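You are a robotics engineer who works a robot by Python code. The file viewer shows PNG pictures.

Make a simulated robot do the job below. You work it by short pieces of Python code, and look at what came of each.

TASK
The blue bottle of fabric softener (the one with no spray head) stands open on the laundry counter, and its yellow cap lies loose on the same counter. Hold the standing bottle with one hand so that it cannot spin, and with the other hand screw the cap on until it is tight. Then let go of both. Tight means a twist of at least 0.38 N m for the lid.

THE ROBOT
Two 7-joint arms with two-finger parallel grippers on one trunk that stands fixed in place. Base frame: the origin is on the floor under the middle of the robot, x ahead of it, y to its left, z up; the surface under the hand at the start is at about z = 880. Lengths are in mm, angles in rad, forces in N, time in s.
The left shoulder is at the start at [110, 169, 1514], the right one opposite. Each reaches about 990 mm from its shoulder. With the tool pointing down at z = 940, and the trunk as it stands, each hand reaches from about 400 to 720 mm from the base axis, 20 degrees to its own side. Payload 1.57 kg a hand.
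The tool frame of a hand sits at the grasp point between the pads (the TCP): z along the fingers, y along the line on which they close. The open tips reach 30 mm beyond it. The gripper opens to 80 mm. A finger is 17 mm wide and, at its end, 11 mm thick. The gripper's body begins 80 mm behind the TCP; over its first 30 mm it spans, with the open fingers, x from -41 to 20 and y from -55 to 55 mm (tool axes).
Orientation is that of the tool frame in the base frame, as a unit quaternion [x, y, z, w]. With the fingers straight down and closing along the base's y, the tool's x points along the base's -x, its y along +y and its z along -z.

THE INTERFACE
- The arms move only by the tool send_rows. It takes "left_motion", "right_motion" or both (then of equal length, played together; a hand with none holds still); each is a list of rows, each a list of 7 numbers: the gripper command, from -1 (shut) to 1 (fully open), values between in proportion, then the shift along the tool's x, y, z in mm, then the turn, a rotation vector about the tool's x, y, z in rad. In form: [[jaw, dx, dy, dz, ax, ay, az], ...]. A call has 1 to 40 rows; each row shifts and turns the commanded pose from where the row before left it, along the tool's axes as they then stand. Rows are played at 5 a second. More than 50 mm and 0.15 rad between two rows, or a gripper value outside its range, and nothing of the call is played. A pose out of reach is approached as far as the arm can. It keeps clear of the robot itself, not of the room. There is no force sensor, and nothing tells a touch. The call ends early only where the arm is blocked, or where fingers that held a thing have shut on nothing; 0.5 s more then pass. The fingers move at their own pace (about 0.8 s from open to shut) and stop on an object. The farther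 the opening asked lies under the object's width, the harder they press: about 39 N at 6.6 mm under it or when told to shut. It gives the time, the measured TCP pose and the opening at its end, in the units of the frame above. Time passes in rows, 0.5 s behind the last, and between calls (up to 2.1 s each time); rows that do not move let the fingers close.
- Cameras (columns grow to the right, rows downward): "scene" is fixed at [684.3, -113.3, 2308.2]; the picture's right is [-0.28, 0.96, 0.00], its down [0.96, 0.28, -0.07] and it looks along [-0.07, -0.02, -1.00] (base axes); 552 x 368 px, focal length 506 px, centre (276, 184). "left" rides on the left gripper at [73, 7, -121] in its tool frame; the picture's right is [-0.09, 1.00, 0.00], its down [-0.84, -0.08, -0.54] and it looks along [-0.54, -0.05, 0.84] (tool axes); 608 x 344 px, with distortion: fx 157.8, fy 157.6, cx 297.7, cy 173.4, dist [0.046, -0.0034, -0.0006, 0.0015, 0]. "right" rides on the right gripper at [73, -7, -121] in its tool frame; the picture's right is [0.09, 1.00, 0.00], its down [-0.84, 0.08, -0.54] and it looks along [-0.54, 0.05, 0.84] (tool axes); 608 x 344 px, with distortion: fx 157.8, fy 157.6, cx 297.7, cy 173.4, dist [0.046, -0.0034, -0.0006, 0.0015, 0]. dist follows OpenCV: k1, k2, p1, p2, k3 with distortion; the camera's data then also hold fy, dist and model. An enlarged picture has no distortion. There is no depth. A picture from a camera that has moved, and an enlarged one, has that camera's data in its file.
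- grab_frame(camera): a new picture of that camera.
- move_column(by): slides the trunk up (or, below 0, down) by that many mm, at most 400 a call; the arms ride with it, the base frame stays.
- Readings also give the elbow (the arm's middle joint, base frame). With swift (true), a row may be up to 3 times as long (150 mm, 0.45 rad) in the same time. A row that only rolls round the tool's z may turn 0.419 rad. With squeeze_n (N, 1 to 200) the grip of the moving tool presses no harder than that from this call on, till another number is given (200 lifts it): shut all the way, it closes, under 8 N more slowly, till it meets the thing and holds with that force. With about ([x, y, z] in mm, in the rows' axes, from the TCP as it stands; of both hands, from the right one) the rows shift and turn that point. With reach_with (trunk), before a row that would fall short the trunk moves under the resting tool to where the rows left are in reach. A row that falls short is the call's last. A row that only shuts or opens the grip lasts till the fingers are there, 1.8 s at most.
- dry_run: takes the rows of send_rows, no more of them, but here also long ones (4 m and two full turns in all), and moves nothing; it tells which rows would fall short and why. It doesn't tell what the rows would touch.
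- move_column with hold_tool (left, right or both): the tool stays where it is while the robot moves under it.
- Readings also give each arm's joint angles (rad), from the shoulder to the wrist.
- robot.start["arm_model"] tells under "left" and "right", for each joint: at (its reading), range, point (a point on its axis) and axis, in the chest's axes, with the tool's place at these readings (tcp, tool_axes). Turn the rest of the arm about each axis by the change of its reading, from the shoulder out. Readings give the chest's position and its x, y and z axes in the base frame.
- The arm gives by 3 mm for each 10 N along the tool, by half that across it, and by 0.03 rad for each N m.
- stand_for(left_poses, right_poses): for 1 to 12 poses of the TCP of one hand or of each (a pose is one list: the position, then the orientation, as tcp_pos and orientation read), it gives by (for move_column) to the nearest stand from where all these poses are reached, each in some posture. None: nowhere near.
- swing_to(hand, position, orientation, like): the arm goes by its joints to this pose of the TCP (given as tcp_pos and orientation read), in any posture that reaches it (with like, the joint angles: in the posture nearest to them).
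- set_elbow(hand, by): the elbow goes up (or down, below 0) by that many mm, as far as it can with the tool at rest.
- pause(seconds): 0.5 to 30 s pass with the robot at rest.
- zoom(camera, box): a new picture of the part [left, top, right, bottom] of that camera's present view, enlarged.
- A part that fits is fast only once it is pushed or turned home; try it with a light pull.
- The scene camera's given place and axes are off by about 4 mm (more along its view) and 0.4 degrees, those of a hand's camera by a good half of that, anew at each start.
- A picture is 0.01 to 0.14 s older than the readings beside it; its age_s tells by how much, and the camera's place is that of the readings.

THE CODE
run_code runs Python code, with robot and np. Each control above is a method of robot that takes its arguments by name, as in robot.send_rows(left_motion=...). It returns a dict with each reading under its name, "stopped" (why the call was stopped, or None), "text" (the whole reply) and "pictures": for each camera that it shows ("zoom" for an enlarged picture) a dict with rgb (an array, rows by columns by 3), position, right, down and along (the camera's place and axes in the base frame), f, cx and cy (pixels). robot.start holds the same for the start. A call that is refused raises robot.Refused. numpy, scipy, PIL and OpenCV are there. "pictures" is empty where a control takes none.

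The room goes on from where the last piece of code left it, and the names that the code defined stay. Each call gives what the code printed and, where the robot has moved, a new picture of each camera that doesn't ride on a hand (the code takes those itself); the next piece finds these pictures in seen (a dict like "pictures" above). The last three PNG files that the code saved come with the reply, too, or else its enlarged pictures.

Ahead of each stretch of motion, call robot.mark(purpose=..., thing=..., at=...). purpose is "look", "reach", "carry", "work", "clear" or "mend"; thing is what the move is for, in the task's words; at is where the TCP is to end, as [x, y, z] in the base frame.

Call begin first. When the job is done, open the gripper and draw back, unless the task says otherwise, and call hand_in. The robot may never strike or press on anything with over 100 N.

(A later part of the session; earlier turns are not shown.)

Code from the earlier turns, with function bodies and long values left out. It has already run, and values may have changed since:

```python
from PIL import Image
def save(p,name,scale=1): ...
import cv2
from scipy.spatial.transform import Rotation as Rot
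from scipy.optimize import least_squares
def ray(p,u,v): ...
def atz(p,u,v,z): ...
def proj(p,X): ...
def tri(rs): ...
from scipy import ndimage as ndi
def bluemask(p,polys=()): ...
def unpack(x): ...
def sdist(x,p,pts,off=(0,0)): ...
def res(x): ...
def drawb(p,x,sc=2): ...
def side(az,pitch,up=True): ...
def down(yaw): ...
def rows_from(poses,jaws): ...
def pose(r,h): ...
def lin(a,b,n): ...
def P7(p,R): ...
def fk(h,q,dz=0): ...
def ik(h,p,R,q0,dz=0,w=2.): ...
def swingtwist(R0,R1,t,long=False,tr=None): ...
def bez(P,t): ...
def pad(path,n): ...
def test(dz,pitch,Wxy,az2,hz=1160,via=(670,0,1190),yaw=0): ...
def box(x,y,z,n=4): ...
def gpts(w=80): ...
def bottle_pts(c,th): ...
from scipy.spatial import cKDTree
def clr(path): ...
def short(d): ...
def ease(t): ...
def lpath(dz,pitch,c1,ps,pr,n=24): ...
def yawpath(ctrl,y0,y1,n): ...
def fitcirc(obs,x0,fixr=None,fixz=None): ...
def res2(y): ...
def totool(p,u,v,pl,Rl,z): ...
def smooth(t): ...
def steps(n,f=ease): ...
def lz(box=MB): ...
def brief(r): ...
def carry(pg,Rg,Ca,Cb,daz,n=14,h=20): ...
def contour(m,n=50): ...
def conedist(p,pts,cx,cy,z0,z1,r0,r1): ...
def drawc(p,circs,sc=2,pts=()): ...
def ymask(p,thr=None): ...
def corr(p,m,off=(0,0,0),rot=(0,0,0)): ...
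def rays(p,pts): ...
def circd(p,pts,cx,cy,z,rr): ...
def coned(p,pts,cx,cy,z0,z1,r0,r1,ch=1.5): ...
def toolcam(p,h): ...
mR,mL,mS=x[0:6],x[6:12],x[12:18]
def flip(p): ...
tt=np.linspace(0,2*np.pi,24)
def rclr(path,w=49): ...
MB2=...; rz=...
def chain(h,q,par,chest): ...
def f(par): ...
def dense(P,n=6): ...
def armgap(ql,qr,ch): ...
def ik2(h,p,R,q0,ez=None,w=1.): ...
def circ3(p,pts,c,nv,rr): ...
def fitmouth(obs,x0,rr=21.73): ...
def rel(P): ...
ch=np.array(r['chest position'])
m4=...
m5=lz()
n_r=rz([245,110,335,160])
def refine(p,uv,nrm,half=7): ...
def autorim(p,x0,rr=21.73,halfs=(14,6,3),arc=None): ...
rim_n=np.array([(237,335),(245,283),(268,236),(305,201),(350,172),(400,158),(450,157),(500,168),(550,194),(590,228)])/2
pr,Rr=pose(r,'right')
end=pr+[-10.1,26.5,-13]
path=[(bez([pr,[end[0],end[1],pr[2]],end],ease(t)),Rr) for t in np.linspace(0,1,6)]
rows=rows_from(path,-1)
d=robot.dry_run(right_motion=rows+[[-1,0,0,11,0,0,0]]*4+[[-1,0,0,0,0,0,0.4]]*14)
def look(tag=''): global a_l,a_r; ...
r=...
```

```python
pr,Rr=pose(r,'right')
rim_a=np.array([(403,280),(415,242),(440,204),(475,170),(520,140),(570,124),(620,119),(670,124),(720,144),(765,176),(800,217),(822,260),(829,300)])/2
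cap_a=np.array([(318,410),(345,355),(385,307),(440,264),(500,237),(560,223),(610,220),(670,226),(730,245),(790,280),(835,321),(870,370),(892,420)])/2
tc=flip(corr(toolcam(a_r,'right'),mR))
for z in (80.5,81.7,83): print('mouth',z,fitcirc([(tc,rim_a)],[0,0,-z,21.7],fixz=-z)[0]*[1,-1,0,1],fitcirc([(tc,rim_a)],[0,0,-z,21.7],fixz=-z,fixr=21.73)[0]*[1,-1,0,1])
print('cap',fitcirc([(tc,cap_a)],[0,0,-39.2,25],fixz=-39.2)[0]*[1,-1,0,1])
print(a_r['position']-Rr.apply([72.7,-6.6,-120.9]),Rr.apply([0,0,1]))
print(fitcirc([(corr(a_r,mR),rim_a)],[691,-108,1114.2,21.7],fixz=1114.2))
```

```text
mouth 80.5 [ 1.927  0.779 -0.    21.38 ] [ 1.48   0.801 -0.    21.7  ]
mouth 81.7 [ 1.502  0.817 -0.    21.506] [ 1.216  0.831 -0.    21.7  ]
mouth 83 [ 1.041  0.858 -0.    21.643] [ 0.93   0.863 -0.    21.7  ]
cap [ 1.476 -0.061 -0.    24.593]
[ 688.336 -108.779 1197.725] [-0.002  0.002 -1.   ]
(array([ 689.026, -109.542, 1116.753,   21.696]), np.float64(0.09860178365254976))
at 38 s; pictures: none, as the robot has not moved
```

```python
st=steps(7)
rows=[[-1,0,(0.4 if i<2 else 0),26*s_,0,0,0] for i,s_ in enumerate(st)]
r=robot.send_rows(right_motion=rows);brief(r);look()
print(autorim(corr(a_l,mL),[691.7,-108.6,1114.2,0,0]),a_l['position'])
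print(armgap(r['left_joint angles'],r['right_joint angles'],ch))
```

```text
t 39.6 stopped None
left [685.8, -112.6, 1036.5] [0.818, 0.226, 0.509, -0.142] w 65.3 [-0.234, 0.506, -0.431, -0.113, -1.175, -0.478, -1.098]
right [688.6, -109.7, 1169.3] [0.999, 0.045, 0.0, 0.0] w 48.2 [0.503, 0.606, -0.394, 0.059, 0.188, -0.656, -2.883]
{"right joints allow a turn about the tool's z of": [5.934, 0.0]} [4.3, -1.3, 1386.3]
(array([ 691.667, -108.556, 1114.207,   -0.002,    0.   ]), np.float64(0.010553885000744197)) [ 624.  -158.3 1154.2]
(np.float64(157.0), array([ 405., -130., 1233.]), array([ 401., -209., 1368.]))
at 40 s; pictures: scene, a.png, b.png
```

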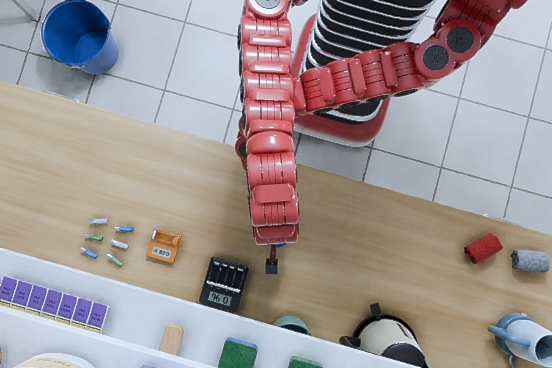

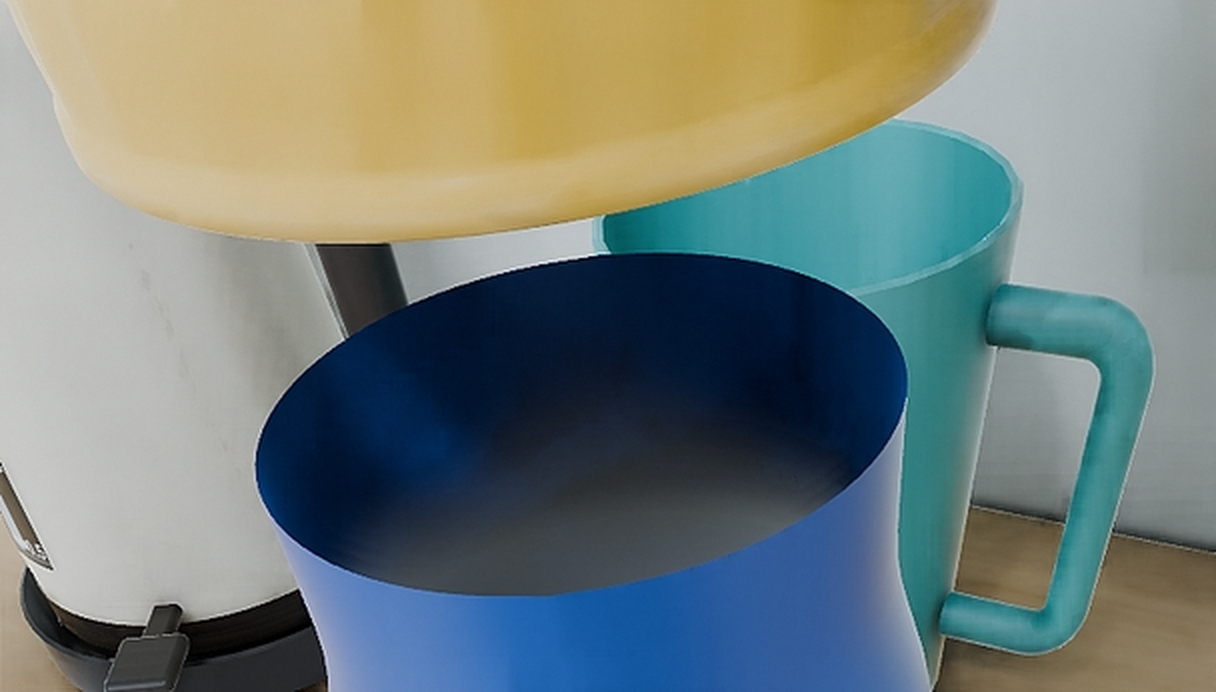

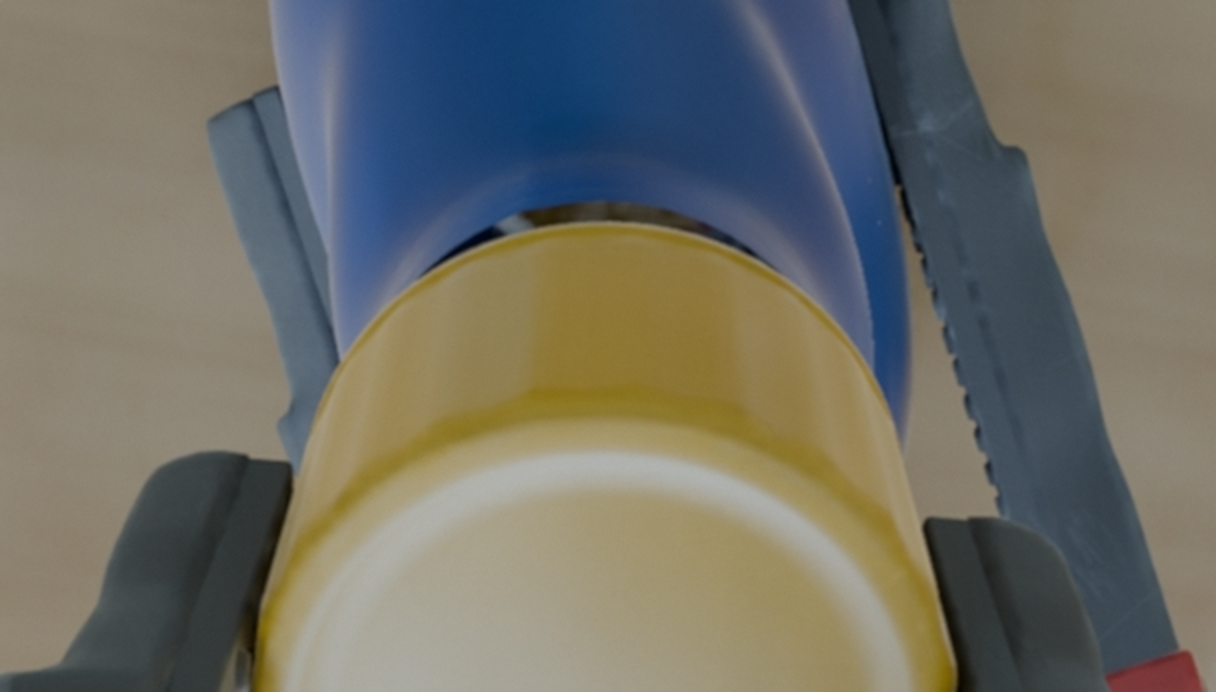

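```python
cc=np.array([(78,167),(110,193),(170,219),(250,237),(350,243),(450,238),(550,223),(650,204),(750,177),(830,148),(890,118),(945,80),(980,40)])/2
P_=corr(a_l,mL)
for rr in (24.6,25):
    s=least_squares(lambda y:circ3(P_,cc,y[:3],[0,0,1],rr),[692,-108,1130]);print(rr,s.x,s.fun.round(1))
def autocap(p,x0,rr=24.7,halfs=(10,5,3),arc=(211-62,211+62)):
    x=np.array(x0,float);t=np.radians(np.linspace(*arc,40))
    for hf in halfs:
        F=lambda t:proj(p,x+rr*np.stack([np.cos(t),np.sin(t),0*t],1))
        uv=F(t);T=F(t+0.01)-uv;T/=np.linalg.norm(T,axis=1)[:,None]
        pts=refine(p,uv,T[:,::-1]*[1,-1],hf)
        s=least_squares(lambda y:circ3(p,pts,y,[0,0,1],rr),x,loss='soft_l1',f_scale=0.5);x=s.x
    return x,np.median(np.abs(s.fun))
print(autocap(P_,s.x))
tc=flip(corr(toolcam(a_r,'right'),mR))
rim_a=np.array([(425,270),(465,240),(510,217),(560,205),(605,201),(650,206),(700,222),(745,247)])/2
for z in (55,56): print(fitcirc([(tc,rim_a)],[0,0,-z,21.7],fixz=-z,fixr=21.73)[0]*[1,-1,0,1])
```

```text
24.6 [ 693.121 -108.146 1131.15 ] [ 1.3 -1.2 -1.2  0.2  0.6  0.5 -0.7 -0.3  0.3  0.8  0.6  0.1 -0.7]
25 [ 694.203 -107.352 1130.843] [ 1.3 -1.2 -1.2  0.2  0.6  0.5 -0.7 -0.3  0.3  0.8  0.6  0.1 -0.7]
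(array([ 693.469, -107.911, 1131.044]), np.float64(0.24269238085766376))
[ 1.118 -0.418 -0.    21.7  ]
[ 0.84  -0.411 -0.    21.7  ]
at 40 s; pictures: none, as the robot has not moved
```

```python
def meas(gap):
    look();P_=corr(a_l,mL)
    best=min([autocap(P_,[693.2,-107.7,1114.2+gap+g]) for g in(-1.5,0,1.5,3,4.5,6)],key=lambda b:b[1]+0.05*np.linalg.norm(b[0][:2]-[693.2,-107.7]))
    print('cap rim',best,'cam',a_l['position'])
rows=[[-1,0,(-0.45 if i==0 else 0),15*s_,0,0,0] for i,s_ in enumerate(steps(6))]
r=robot.send_rows(right_motion=rows);brief(r);meas(1.8)
cz=1169.6-15
print(armgap(r['left_joint angles'],r['right_joint angles'],ch))
```

```text
t 41.1 stopped None
left [685.8, -112.5, 1036.5] [0.818, 0.226, 0.509, -0.142] w 65.3 [-0.232, 0.506, -0.431, -0.113, -1.175, -0.478, -1.098]
right [688.9, -108.0, 1156.2] [0.999, 0.044, -0.001, 0.0] w 48.2 [0.513, 0.599, -0.405, 0.052, 0.176, -0.644, -2.882]
{"right joints allow a turn about the tool's z of": [5.934, 0.0]} [4.2, -1.4, 1386.3]
cap rim (array([ 693.3  , -107.494, 1116.893]), np.float64(0.22730128639115496)) cam [ 624.  -158.3 1154.2]
(np.float64(152.4), array([ 405., -130., 1233.]), array([ 400., -209., 1363.]))
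at 41 s; pictures: scene, a.png, b.png
```

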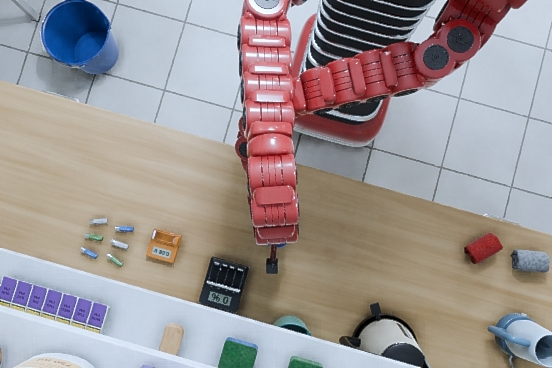

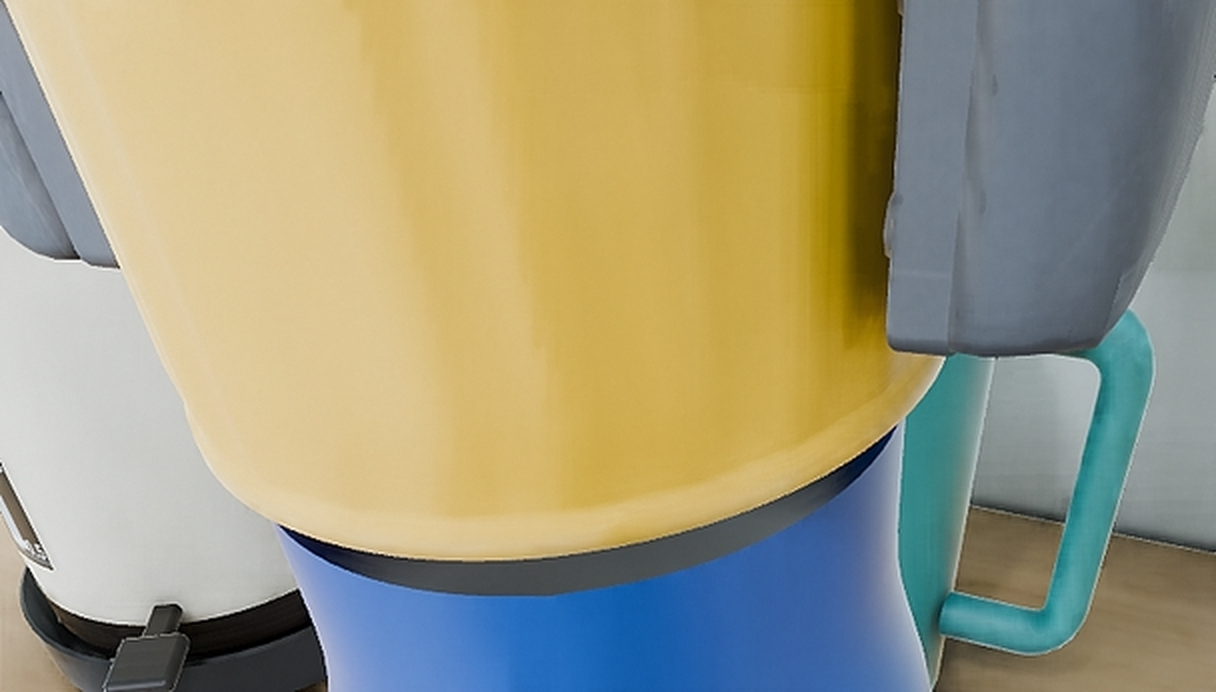

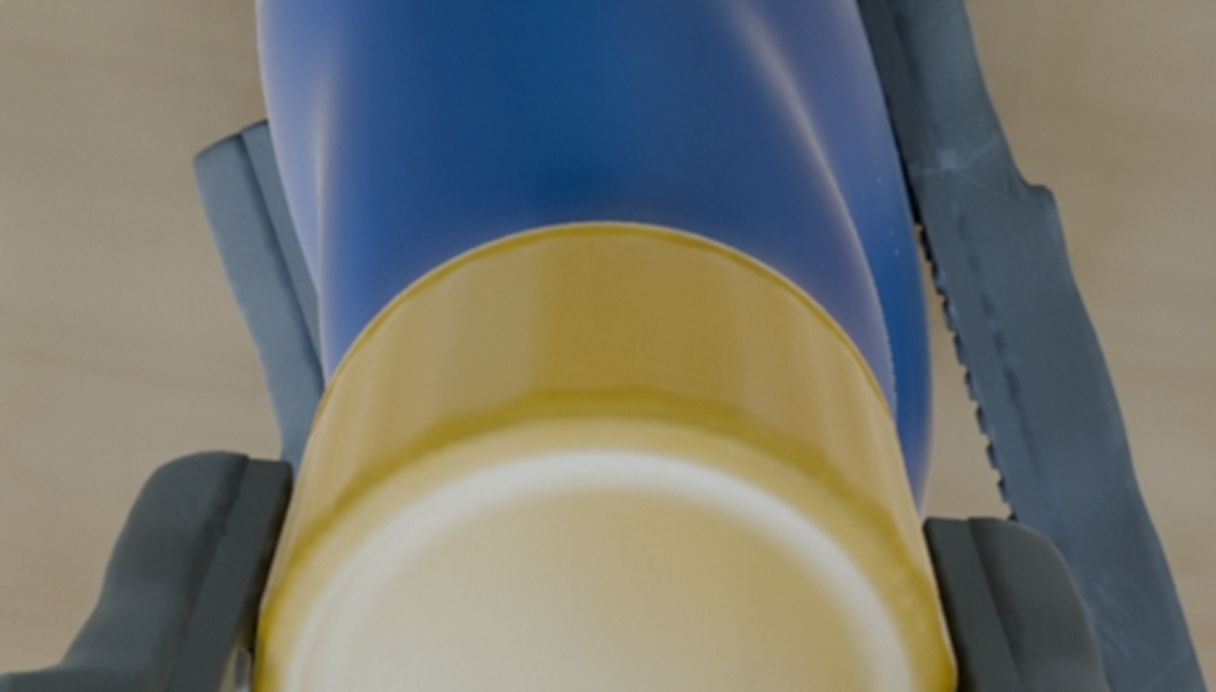

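```python
def yaw_of(r,h='right'):
    x=pose(r,h)[1].apply([1,0,0]);return np.arctan2(x[1],x[0])
y0=yaw_of(r);q70=r['right_joint angles'][6];turned=0.
def turn(angs,pitch=3.0,pre=(),sq=26):
    global r,turned,cz
    rows=[list(p) for p in pre]+[[-1,0,0,pitch*a/(2*np.pi),0,0,a] for a in angs]
    d=robot.dry_run(right_motion=rows)
    if 'every row' not in d['text']: print(short(d));return
    r=robot.send_rows(right_motion=rows,about=[1.05,0,0],squeeze_n=sq)
    turned+=sum(angs);cz-=sum(x[3] for x in rows);brief(r)
    lag=(turned-(y0-yaw_of(r))+np.pi)%(2*np.pi)-np.pi
    print('turned deg',round(np.degrees(turned)),'lag',round(lag,4),'q7 lag',round(turned-(r['right_joint angles'][6]-q70),4),'cmd z',round(cz,1))
robot.mark(purpose='work',thing='yellow cap',at=[689,-108,1153])
turn([0.15,0.3,0.35,0.35,0.3,0.15],pre=[[-1,0,0,1.5,0,0,0],[-1,0,0,0.7,0,0,0]]);meas(-1)
```

```text
t 43.3 stopped None
left [685.7, -112.6, 1036.5] [0.818, 0.226, 0.509, -0.142] w 65.3 [-0.23, 0.508, -0.433, -0.113, -1.171, -0.478, -1.098]
right [690.3, -107.2, 1151.7] [0.727, -0.687, 0.0, 0.0] w 48.5 [0.513, 0.607, -0.408, 0.038, 0.192, -0.63, -1.281]
{"right joints allow a turn about the tool's z of": [4.189, -1.571]} [4.4, -1.5, 1385.6]
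turned deg 92 lag -0.0023 q7 lag -0.001 cmd z 1151.6
cap rim (array([ 692.35 , -109.025, 1112.998]), np.float64(0.18015107337815006)) cam [ 623.9 -158.3 1154.2]
at 43 s; pictures: scene, a.png, b.png
```

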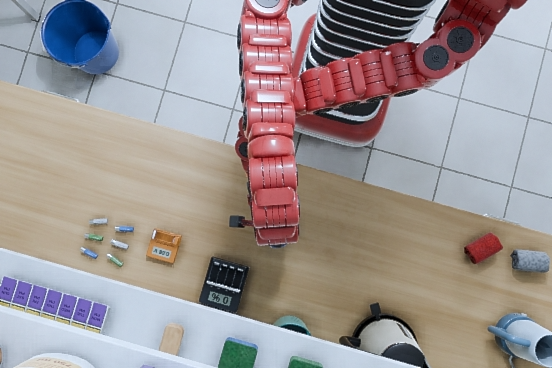

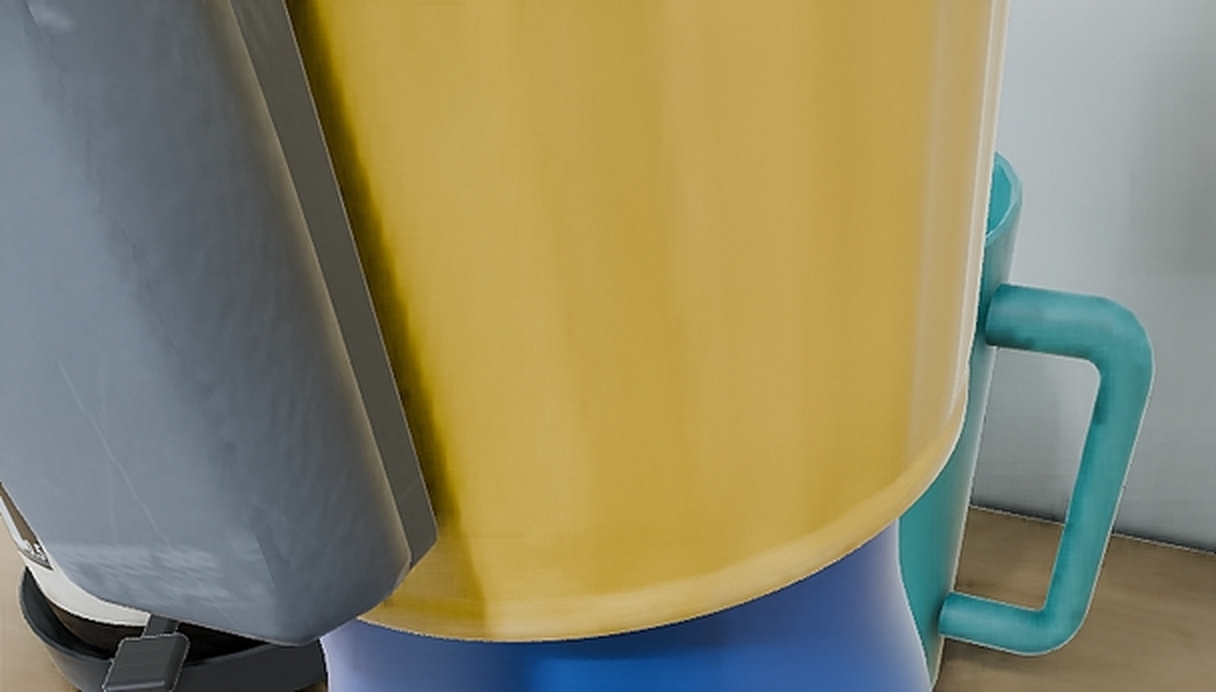

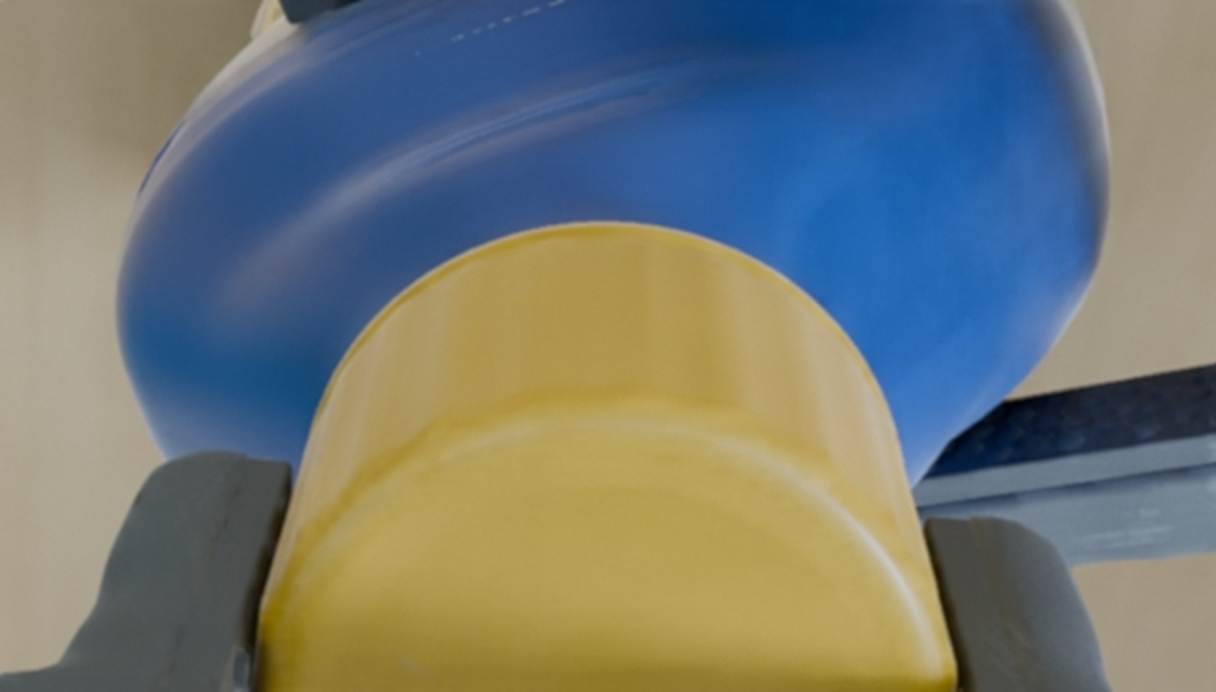

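```python
def capz(p,arc,xy=(693.2,-107.7),z0=1113,rr=24.7):
    t=np.radians(np.linspace(*arc,25));z=z0
    for hf in (45,8,3):
        F=lambda t:proj(p,np.array([*xy,z])+rr*np.stack([np.cos(t),np.sin(t),0*t],1))
        uv=F(t);T=F(t+0.01)-uv;T/=np.linalg.norm(T,axis=1)[:,None]
        pts=refine(p,uv,T[:,::-1]*[1,-1],hf)
        s=least_squares(lambda y:circ3(p,pts,[*xy,y[0]],[0,0,1],rr),[z],loss='soft_l1',f_scale=0.5);z=s.x[0]
    return round(z,2),round(np.median(np.abs(s.fun)),2)
MB2=[190,25,380,135]
look();print(capz(corr(a_l,mL),(205,245)),autocap(corr(a_l,mL),[692.4,-109,1113],arc=(200,285)))
turn([],pre=[[-1,0,0,2,0,0,0],[-1,0,0,2,0,0,0]]);look()
zz=capz(corr(a_l,mL),(205,245),z0=1111);print(zz,autocap(corr(a_l,mL),[693,-108.5,zz[0]],arc=(200,285)),a_l['position'])
```

```text
(np.float64(1112.01), np.float64(0.5)) (array([ 691.617, -109.427, 1113.573]), np.float64(0.043361906412043655))
t 44.0 stopped None
left [685.7, -112.9, 1036.6] [0.818, 0.226, 0.509, -0.142] w 65.3 [-0.232, 0.506, -0.433, -0.113, -1.171, -0.478, -1.098]
right [690.0, -107.1, 1148.8] [0.727, -0.686, -0.001, -0.002] w 48.5 [0.515, 0.607, -0.41, 0.038, 0.19, -0.628, -1.283]
{"right joints allow a turn about the tool's z of": [4.189, -1.571]} [4.4, -1.3, 1385.7]
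turned deg 92 lag -0.0008 q7 lag 0.001 cmd z 1147.6
(np.float64(1109.81), np.float64(0.01)) (array([ 691.731, -108.568, 1110.985]), np.float64(0.039965595107319514)) [ 623.8 -158.4 1154.3]
at 44 s; pictures: scene, a.png, b.png
```

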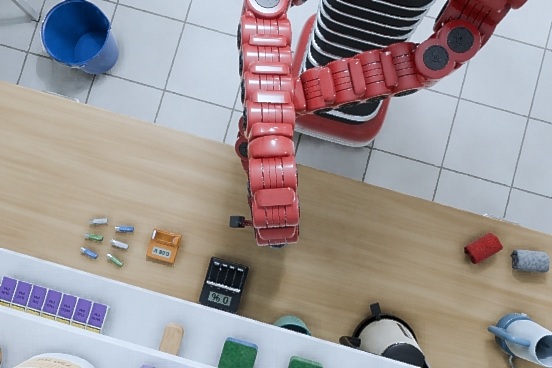

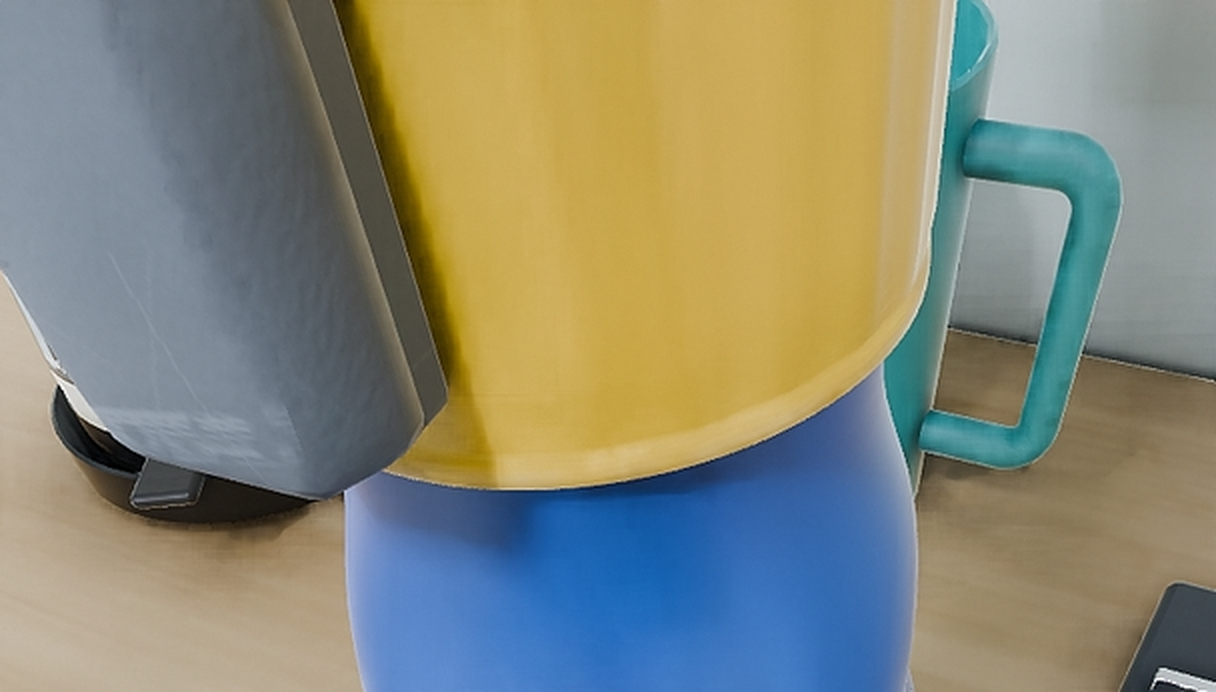

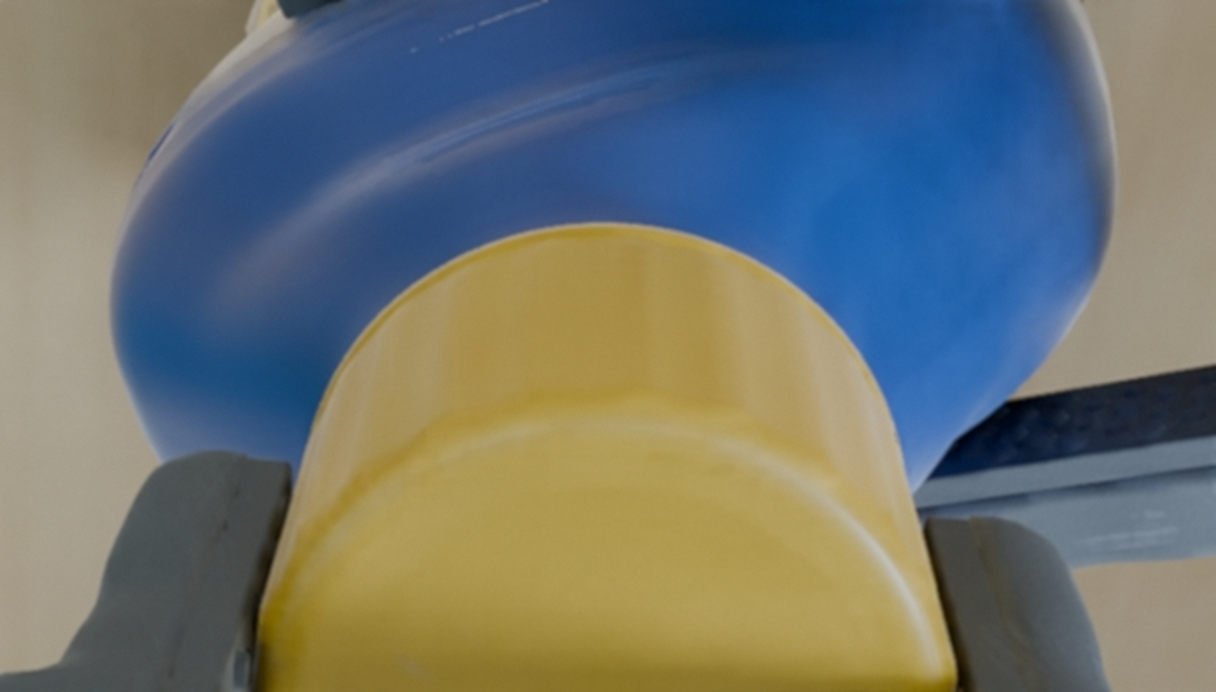

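```python
def capfit(z0):
    look();P_=corr(a_l,mL)
    fy=np.degrees(yaw_of(r))+90
    t=np.arange(140,285,2.5);dd=np.abs((t-fy+90)%180-90);t=np.radians(t[dd>30])
    x=np.array([691.7,-108.6,z0])
    for hf in (30,8,3):
        F=lambda t:proj(P_,x+24.7*np.stack([np.cos(t),np.sin(t),0*t],1))
        uv=F(t);T=F(t+0.01)-uv;T/=np.linalg.norm(T,axis=1)[:,None]
        pts=refine(P_,uv,T[:,::-1]*[1,-1],hf)
        s=least_squares(lambda y:np.concatenate([circ3(P_,pts,y,[0,0,1],24.7),(y[:2]-[691.7,-108.6])*(10 if hf>3 else 0.1)]),x,loss='soft_l1',f_scale=0.3);x=s.x
    print('cap',x,np.median(np.abs(s.fun)).round(2),'cam',a_l['position'],a_l['along']);return x
turn([0.15,0.3]+[0.37]*9+[0.25,0.12]);cx_=capfit(1109)
```

```text
t 47.3 stopped None
left [685.8, -112.5, 1036.5] [0.819, 0.225, 0.508, -0.141] w 65.3 [-0.232, 0.506, -0.431, -0.113, -1.175, -0.476, -1.096]
right [689.4, -109.8, 1146.9] [0.953, 0.304, 0.0, 0.003] w 48.5 [0.529, 0.604, -0.417, 0.038, 0.182, -0.627, 2.871]
{"right joints allow a turn about the tool's z of": [0.175, -5.76]} [3.8, -2.5, 1385.8]
turned deg 329 lag -0.0036 q7 lag -0.003 cmd z 1145.7
cap [ 693.354 -107.162 1107.533] 0.16 cam [ 624.8 -157.1 1153.9] [ 0.415  0.31  -0.855]
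at 47 s; pictures: scene, a.png, b.png
```

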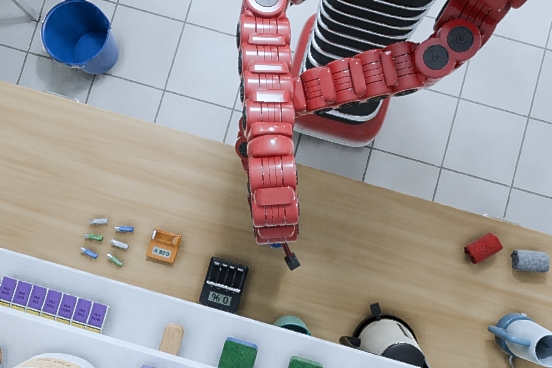

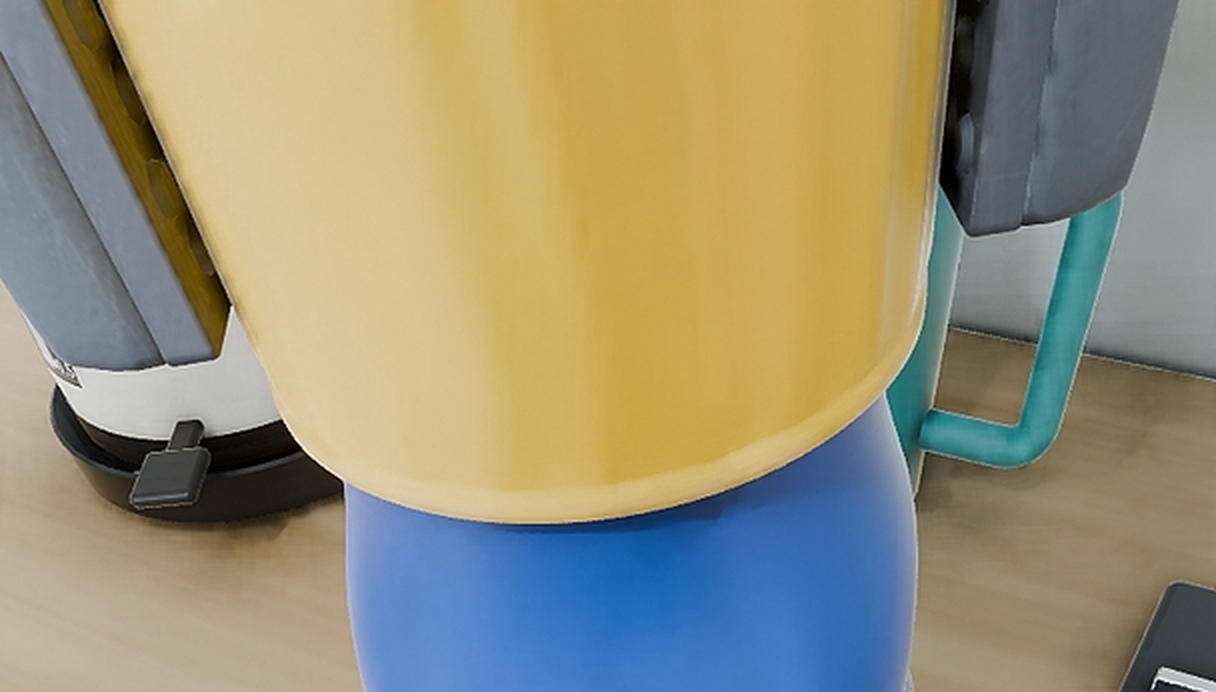

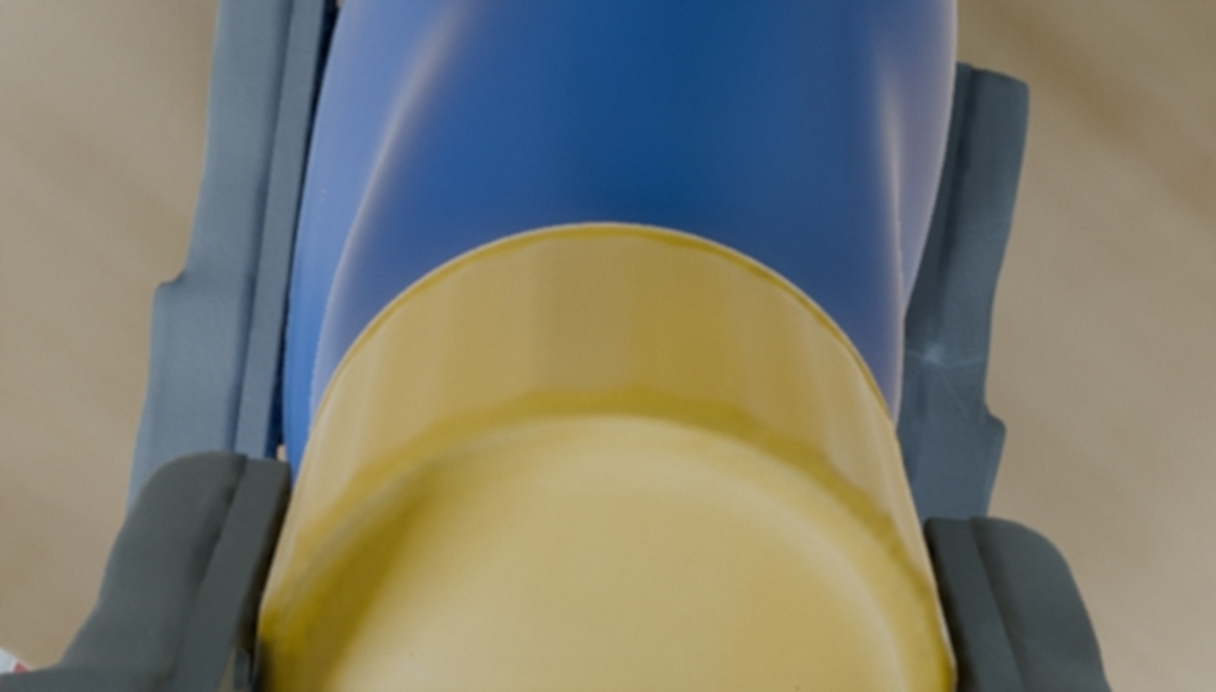

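```python
back=[0.2]+[0.4]*13+[0.2]
rows=[[0.55,0,0,0,0,0,0]]+[[0.55,0,0,0,0,0,-a] for a in back]+[[0.55,0,0,0,0,0,0],[-1,0,0,0,0,0,0]]
d=robot.dry_run(right_motion=rows);print(short(d))
if 'every row' in d['text']:
    robot.mark(purpose='work',thing='yellow cap',at=[689,-109,1145])
    r=robot.send_rows(right_motion=rows,about=[1.05,0,0],squeeze_n=26);brief(r);turned-=sum(back)
    capfit(1108);g_r0=a_r;g_l0=a_l;save(a_r,'c.png',2)
    turn([0.15,0.3,0.35,0.35,0.35,0.3,0.15],pitch=4.0);cx_=capfit(1107)
```

```text
every row is in reach
t 52.6 stopped None
left [685.7, -112.6, 1036.5] [0.818, 0.227, 0.509, -0.143] w 65.3 [-0.232, 0.506, -0.431, -0.113, -1.175, -0.478, -1.096]
right [688.9, -107.9, 1145.9] [1.0, -0.031, -0.002, 0.0] w 48.9 [0.518, 0.592, -0.412, 0.052, 0.159, -0.639, -2.731]
{"right joints allow a turn about the tool's z of": [5.76, -0.175]} [4.8, -1.2, 1386.0]
cap [ 692.959 -107.49  1107.562] 0.12 cam [ 624.6 -157.4 1153.7] [ 0.415  0.311 -0.855]
t 54.8 stopped None
left [684.9, -113.6, 1037.4] [0.821, 0.211, 0.513, -0.134] w 65.3 [-0.197, 0.517, -0.461, -0.127, -1.168, -0.468, -1.07]
right [690.9, -104.7, 1145.8] [-0.549, 0.836, 0.0, 0.002] w 48.5 [0.51, 0.593, -0.408, 0.051, 0.161, -0.635, -0.813]
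{"right joints allow a turn about the tool's z of": [3.84, -2.094]} [4.8, -0.5, 1385.0]
turned deg 120 lag 0.0325 q7 lag 0.031 cmd z 1144.4
cap [ 689.566 -110.651 1107.827] 0.1 cam [ 620.2 -157.4 1153.4] [ 0.431  0.298 -0.852]
at 55 s; pictures: scene, c.png, a.png, b.png
```

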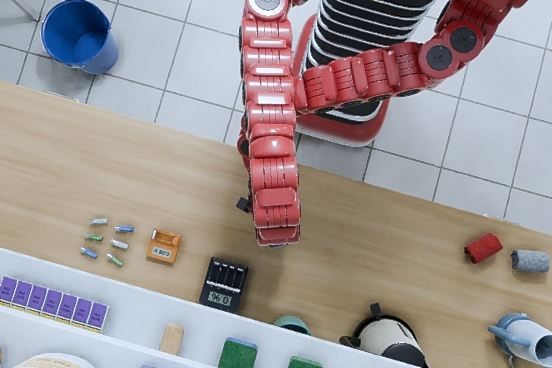

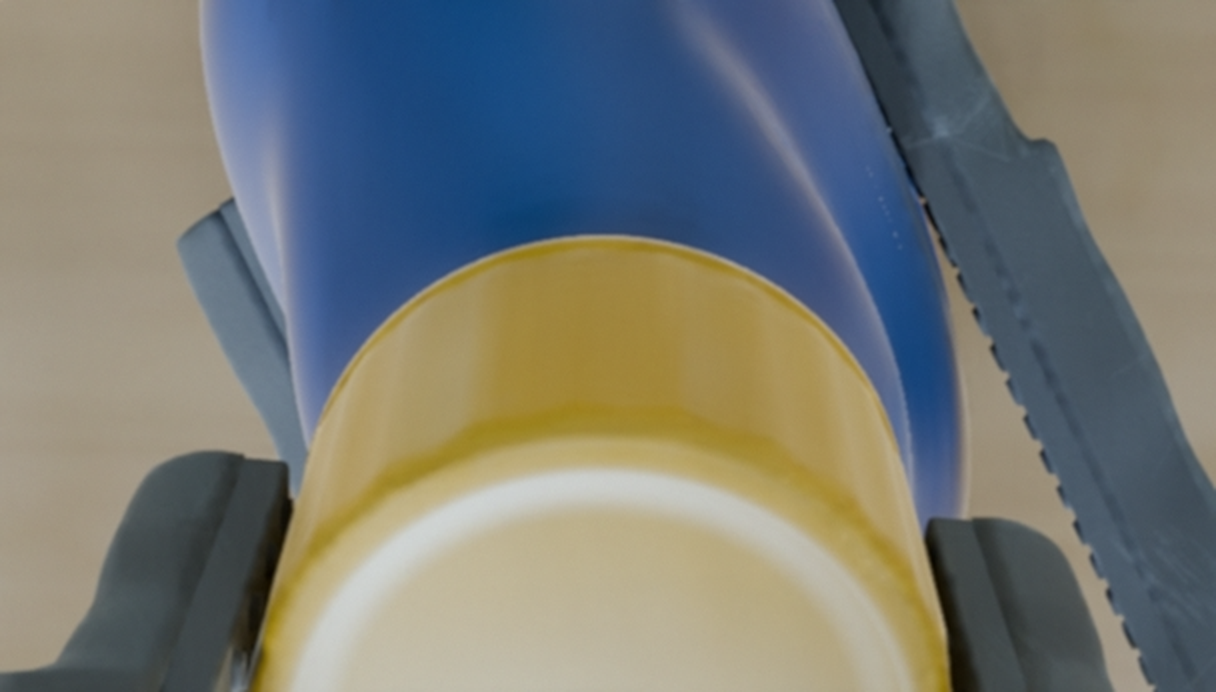

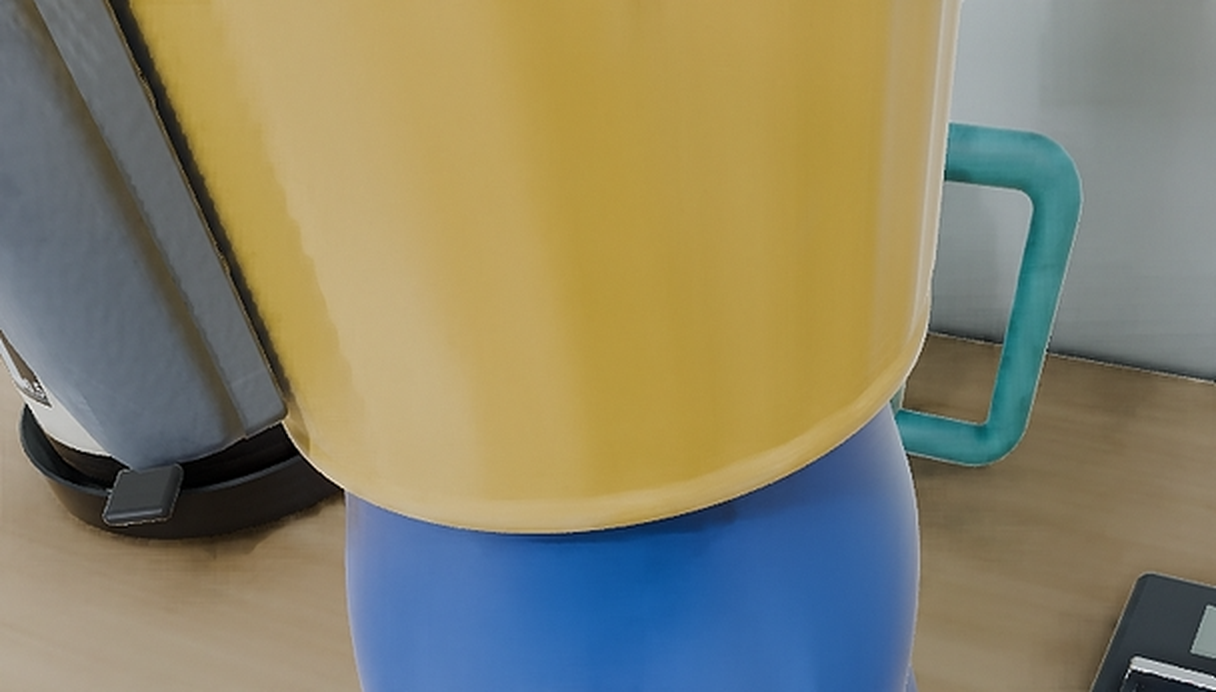

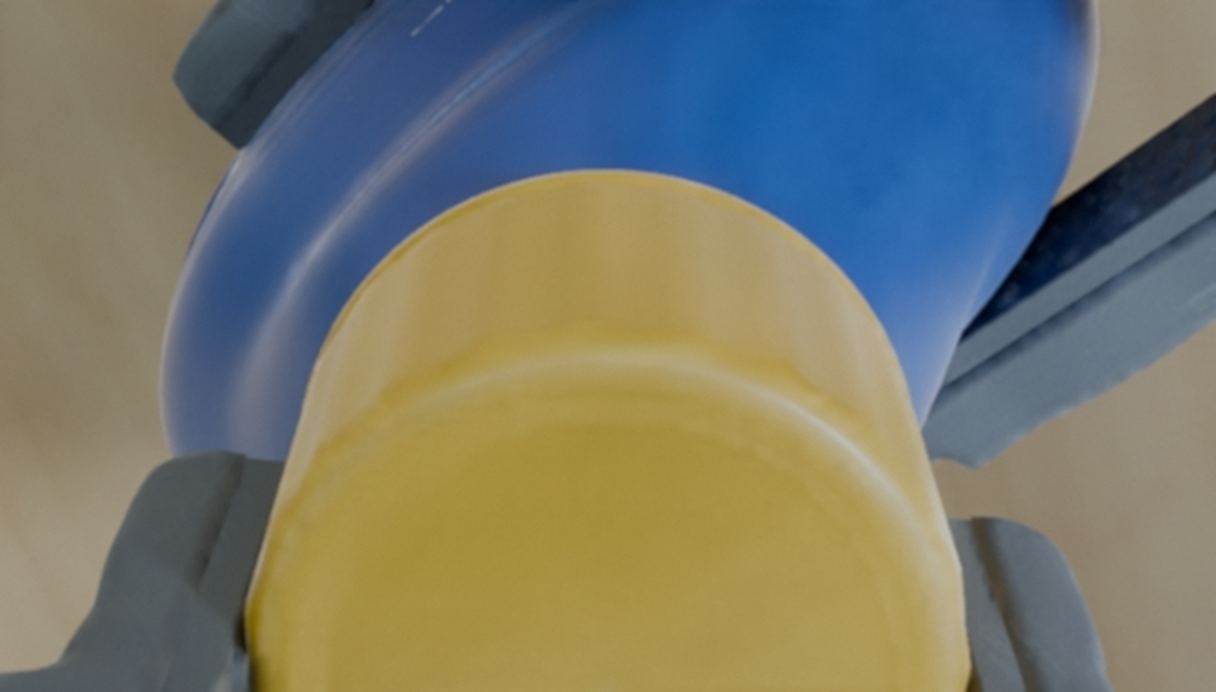

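```python
print('left twist',(pose(r,'left')[1]*Rot.from_quat([0.818,0.226,0.509,-0.142]).inv()).as_rotvec())
tight_l=a_l;tight_r=a_r
def incam(p,x): return np.stack([p['right'],p['down'],p['along']])@(x-p['position'])
ref=incam(a_l,cx_)
robot.mark(purpose='work',thing='yellow cap',at=[690,-106,1150])
r=robot.send_rows(right_motion=[[-1,0,0,-2.5,0,0,-0.03],[-1,0,0,-3,0,0,-0.015]],squeeze_n=26);brief(r)
x=capfit(1108);print(ref,incam(a_l,x))
```

```text
left twist [ 0.003 -0.003 -0.035]
t 55.6 stopped None
left [684.9, -114.0, 1036.6] [0.818, 0.217, 0.513, -0.142] w 65.3 [-0.222, 0.511, -0.443, -0.12, -1.173, -0.476, -1.087]
right [691.2, -105.2, 1144.8] [-0.56, 0.828, 0.003, 0.003] w 48.2 [0.517, 0.592, -0.41, 0.054, 0.162, -0.639, -0.836]
{"right joints allow a turn about the tool's z of": [3.84, -2.094]} [5.1, -1.6, 1383.9]
cap [ 689.902 -110.575 1107.774] 0.09 cam [ 621.2 -159.2 1153.5] [ 0.423  0.312 -0.851]
[ -6.832 -46.89   82.638] [ -6.716 -47.087  83.14 ]
at 56 s; pictures: scene, a.png, b.png
```

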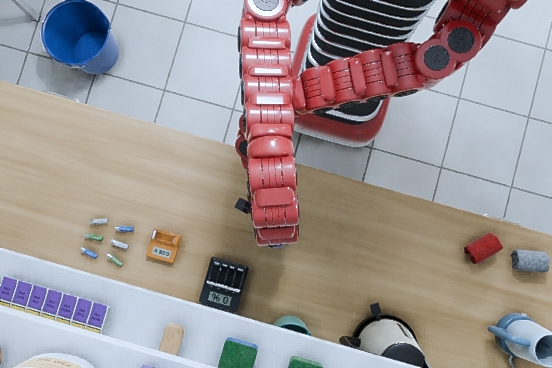

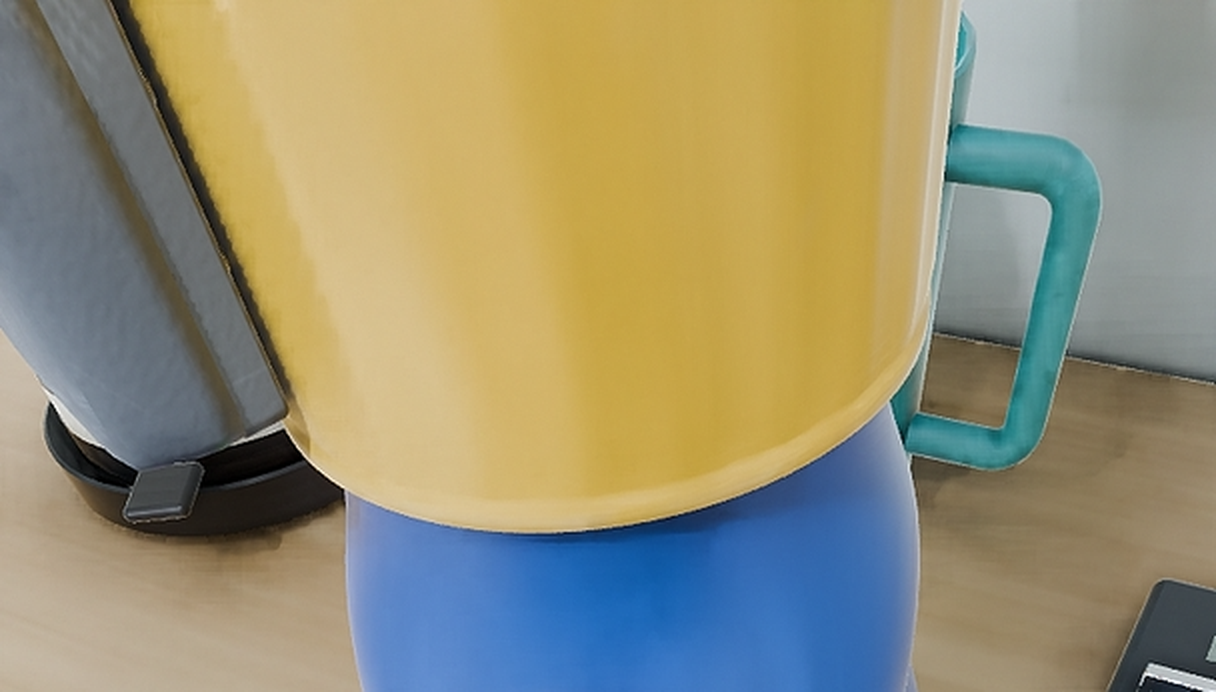

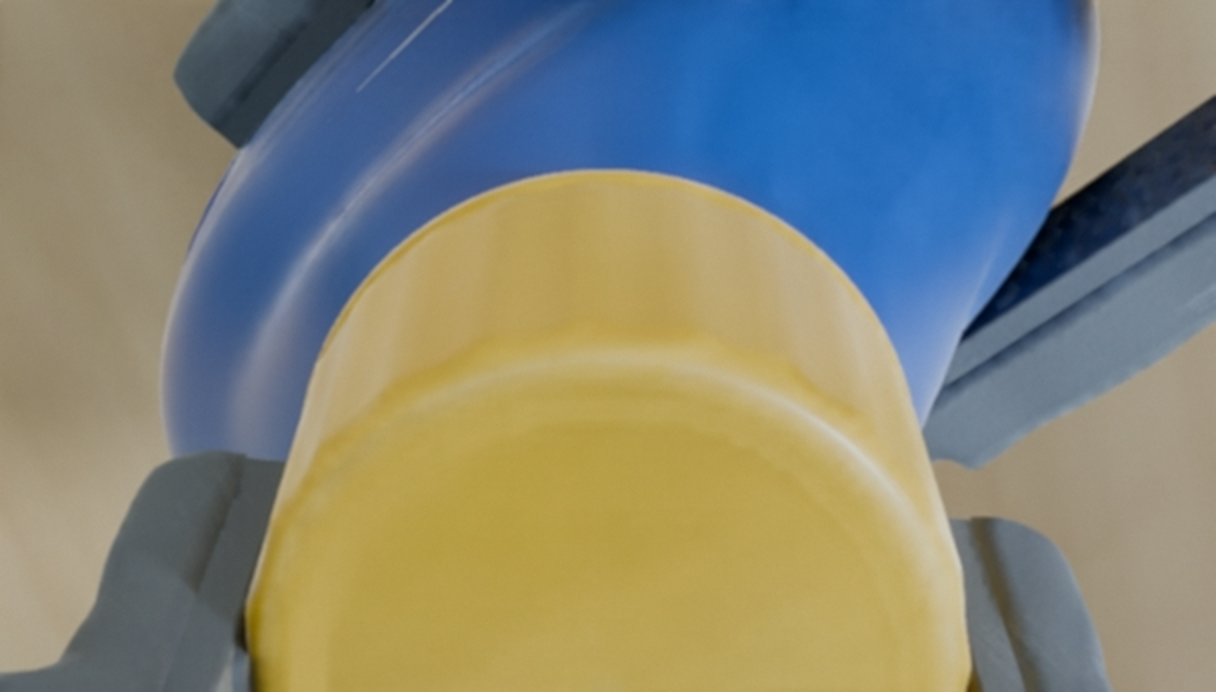

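```python
pl,Rl=pose(r,'left');pr,Rr=pose(r,'right')
LT=cKDTree(Rl.apply(np.vstack([gpts(65)[:-96],box((55,90),(-12,26),(-160,-112),6),box((-55,55),(-55,55),(-290,-150),8)]))+pl)
BT=cKDTree(np.vstack([bottle_pts((690,-109),np.radians(31))]+[np.stack([690+25*np.cos(tt),-109+25*np.sin(tt),0*tt+z],1) for z in np.linspace(1108,1143,8)]))
p0_=np.array([689.7,-108.3,1150]);n=15
path=[(p0_,Rr),(p0_+[0,0,12],Rr),(p0_+[0,0,28],Rr)]
path+=[(bez([p0_+[0,0,28],p0_+[0,0,62],[722,-170,1205],[700,-300,1195],[630,-400,1180]],ease(t)),Rot.from_euler('z',-60*smooth(min(1,t*1.3)),degrees=True)*Rr) for t in np.linspace(0,1,n+1)][1:]
g=gpts(72);print(np.array([[T.query(R_.apply(g)+p)[0].min() for p,R_ in path] for T in (LT,BT)]).round(0))
rows=[[0.8,0,0,0,0,0,0]]+rows_from(path,0.8)
print(np.linalg.norm(np.array(rows)[:,1:4],axis=1).max(),np.linalg.norm(np.array(rows)[:,4:],axis=1).max())
d=robot.dry_run(right_motion=rows);print(short(d))
mins=[min(T.query(R_.apply(g)+p)[0].min() for p,R_ in path) for T in (LT,BT)]
if 'every row' in d['text'] and mins[0]>15 and mins[1]>8:
    robot.mark(purpose='clear',thing='yellow cap',at=[630,-400,1180])
    r=robot.send_rows(right_motion=rows);brief(r)
    save(robot.grab_frame(camera='left')['pictures']['left'],'a.png',2)
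    save(rz([380,120,600,280]),'b.png',2)
    pl,Rl=pose(r,'left')
    for daz in (11.5,8,5,2):
        path=carry(pl,Rl,pl+[5.9,4.0,0],np.array([766,7.3,pl[2]]),daz,16,24)
        zt=path[-1][1].apply([0,0,1]);path+=lin(path[-1],(path[-1][0]-130*zt,path[-1][1]),6)[1:]
        print(daz,short(robot.dry_run(left_motion=rows_from(path,-1))))
```

```text
[[ 40.  41.  40.  42.  43.  43.  42.  41.  39.  34.  29.  42.  55.  63.  79.  95. 107. 116.]
 [ 11.  11.  12.  15.  18.  21.  25.  27.  29.  29.  41.  65.  95. 126. 156. 183. 206. 224.]]
33.37897146887902 0.13549836498291826
every row is in reach
t 60.2 stopped None
left [684.9, -111.7, 1034.9] [0.819, 0.226, 0.508, -0.14] w 65.3 [-0.227, 0.508, -0.433, -0.113, -1.168, -0.476, -1.096]
right [625.6, -397.1, 1182.5] [-0.065, 0.998, -0.003, 0.002] w 71.8 [1.145, 0.597, -0.469, 0.093, 0.197, -0.686, -0.251]
{"right joints allow a turn about the tool's z of": [3.142, -2.618]} [3.5, -2.6, 1386.1]
11.5 every row is in reach
8 every row is in reach
5 every row is in reach
2 every row is in reach
at 60 s; pictures: scene, a.png, b.png
```

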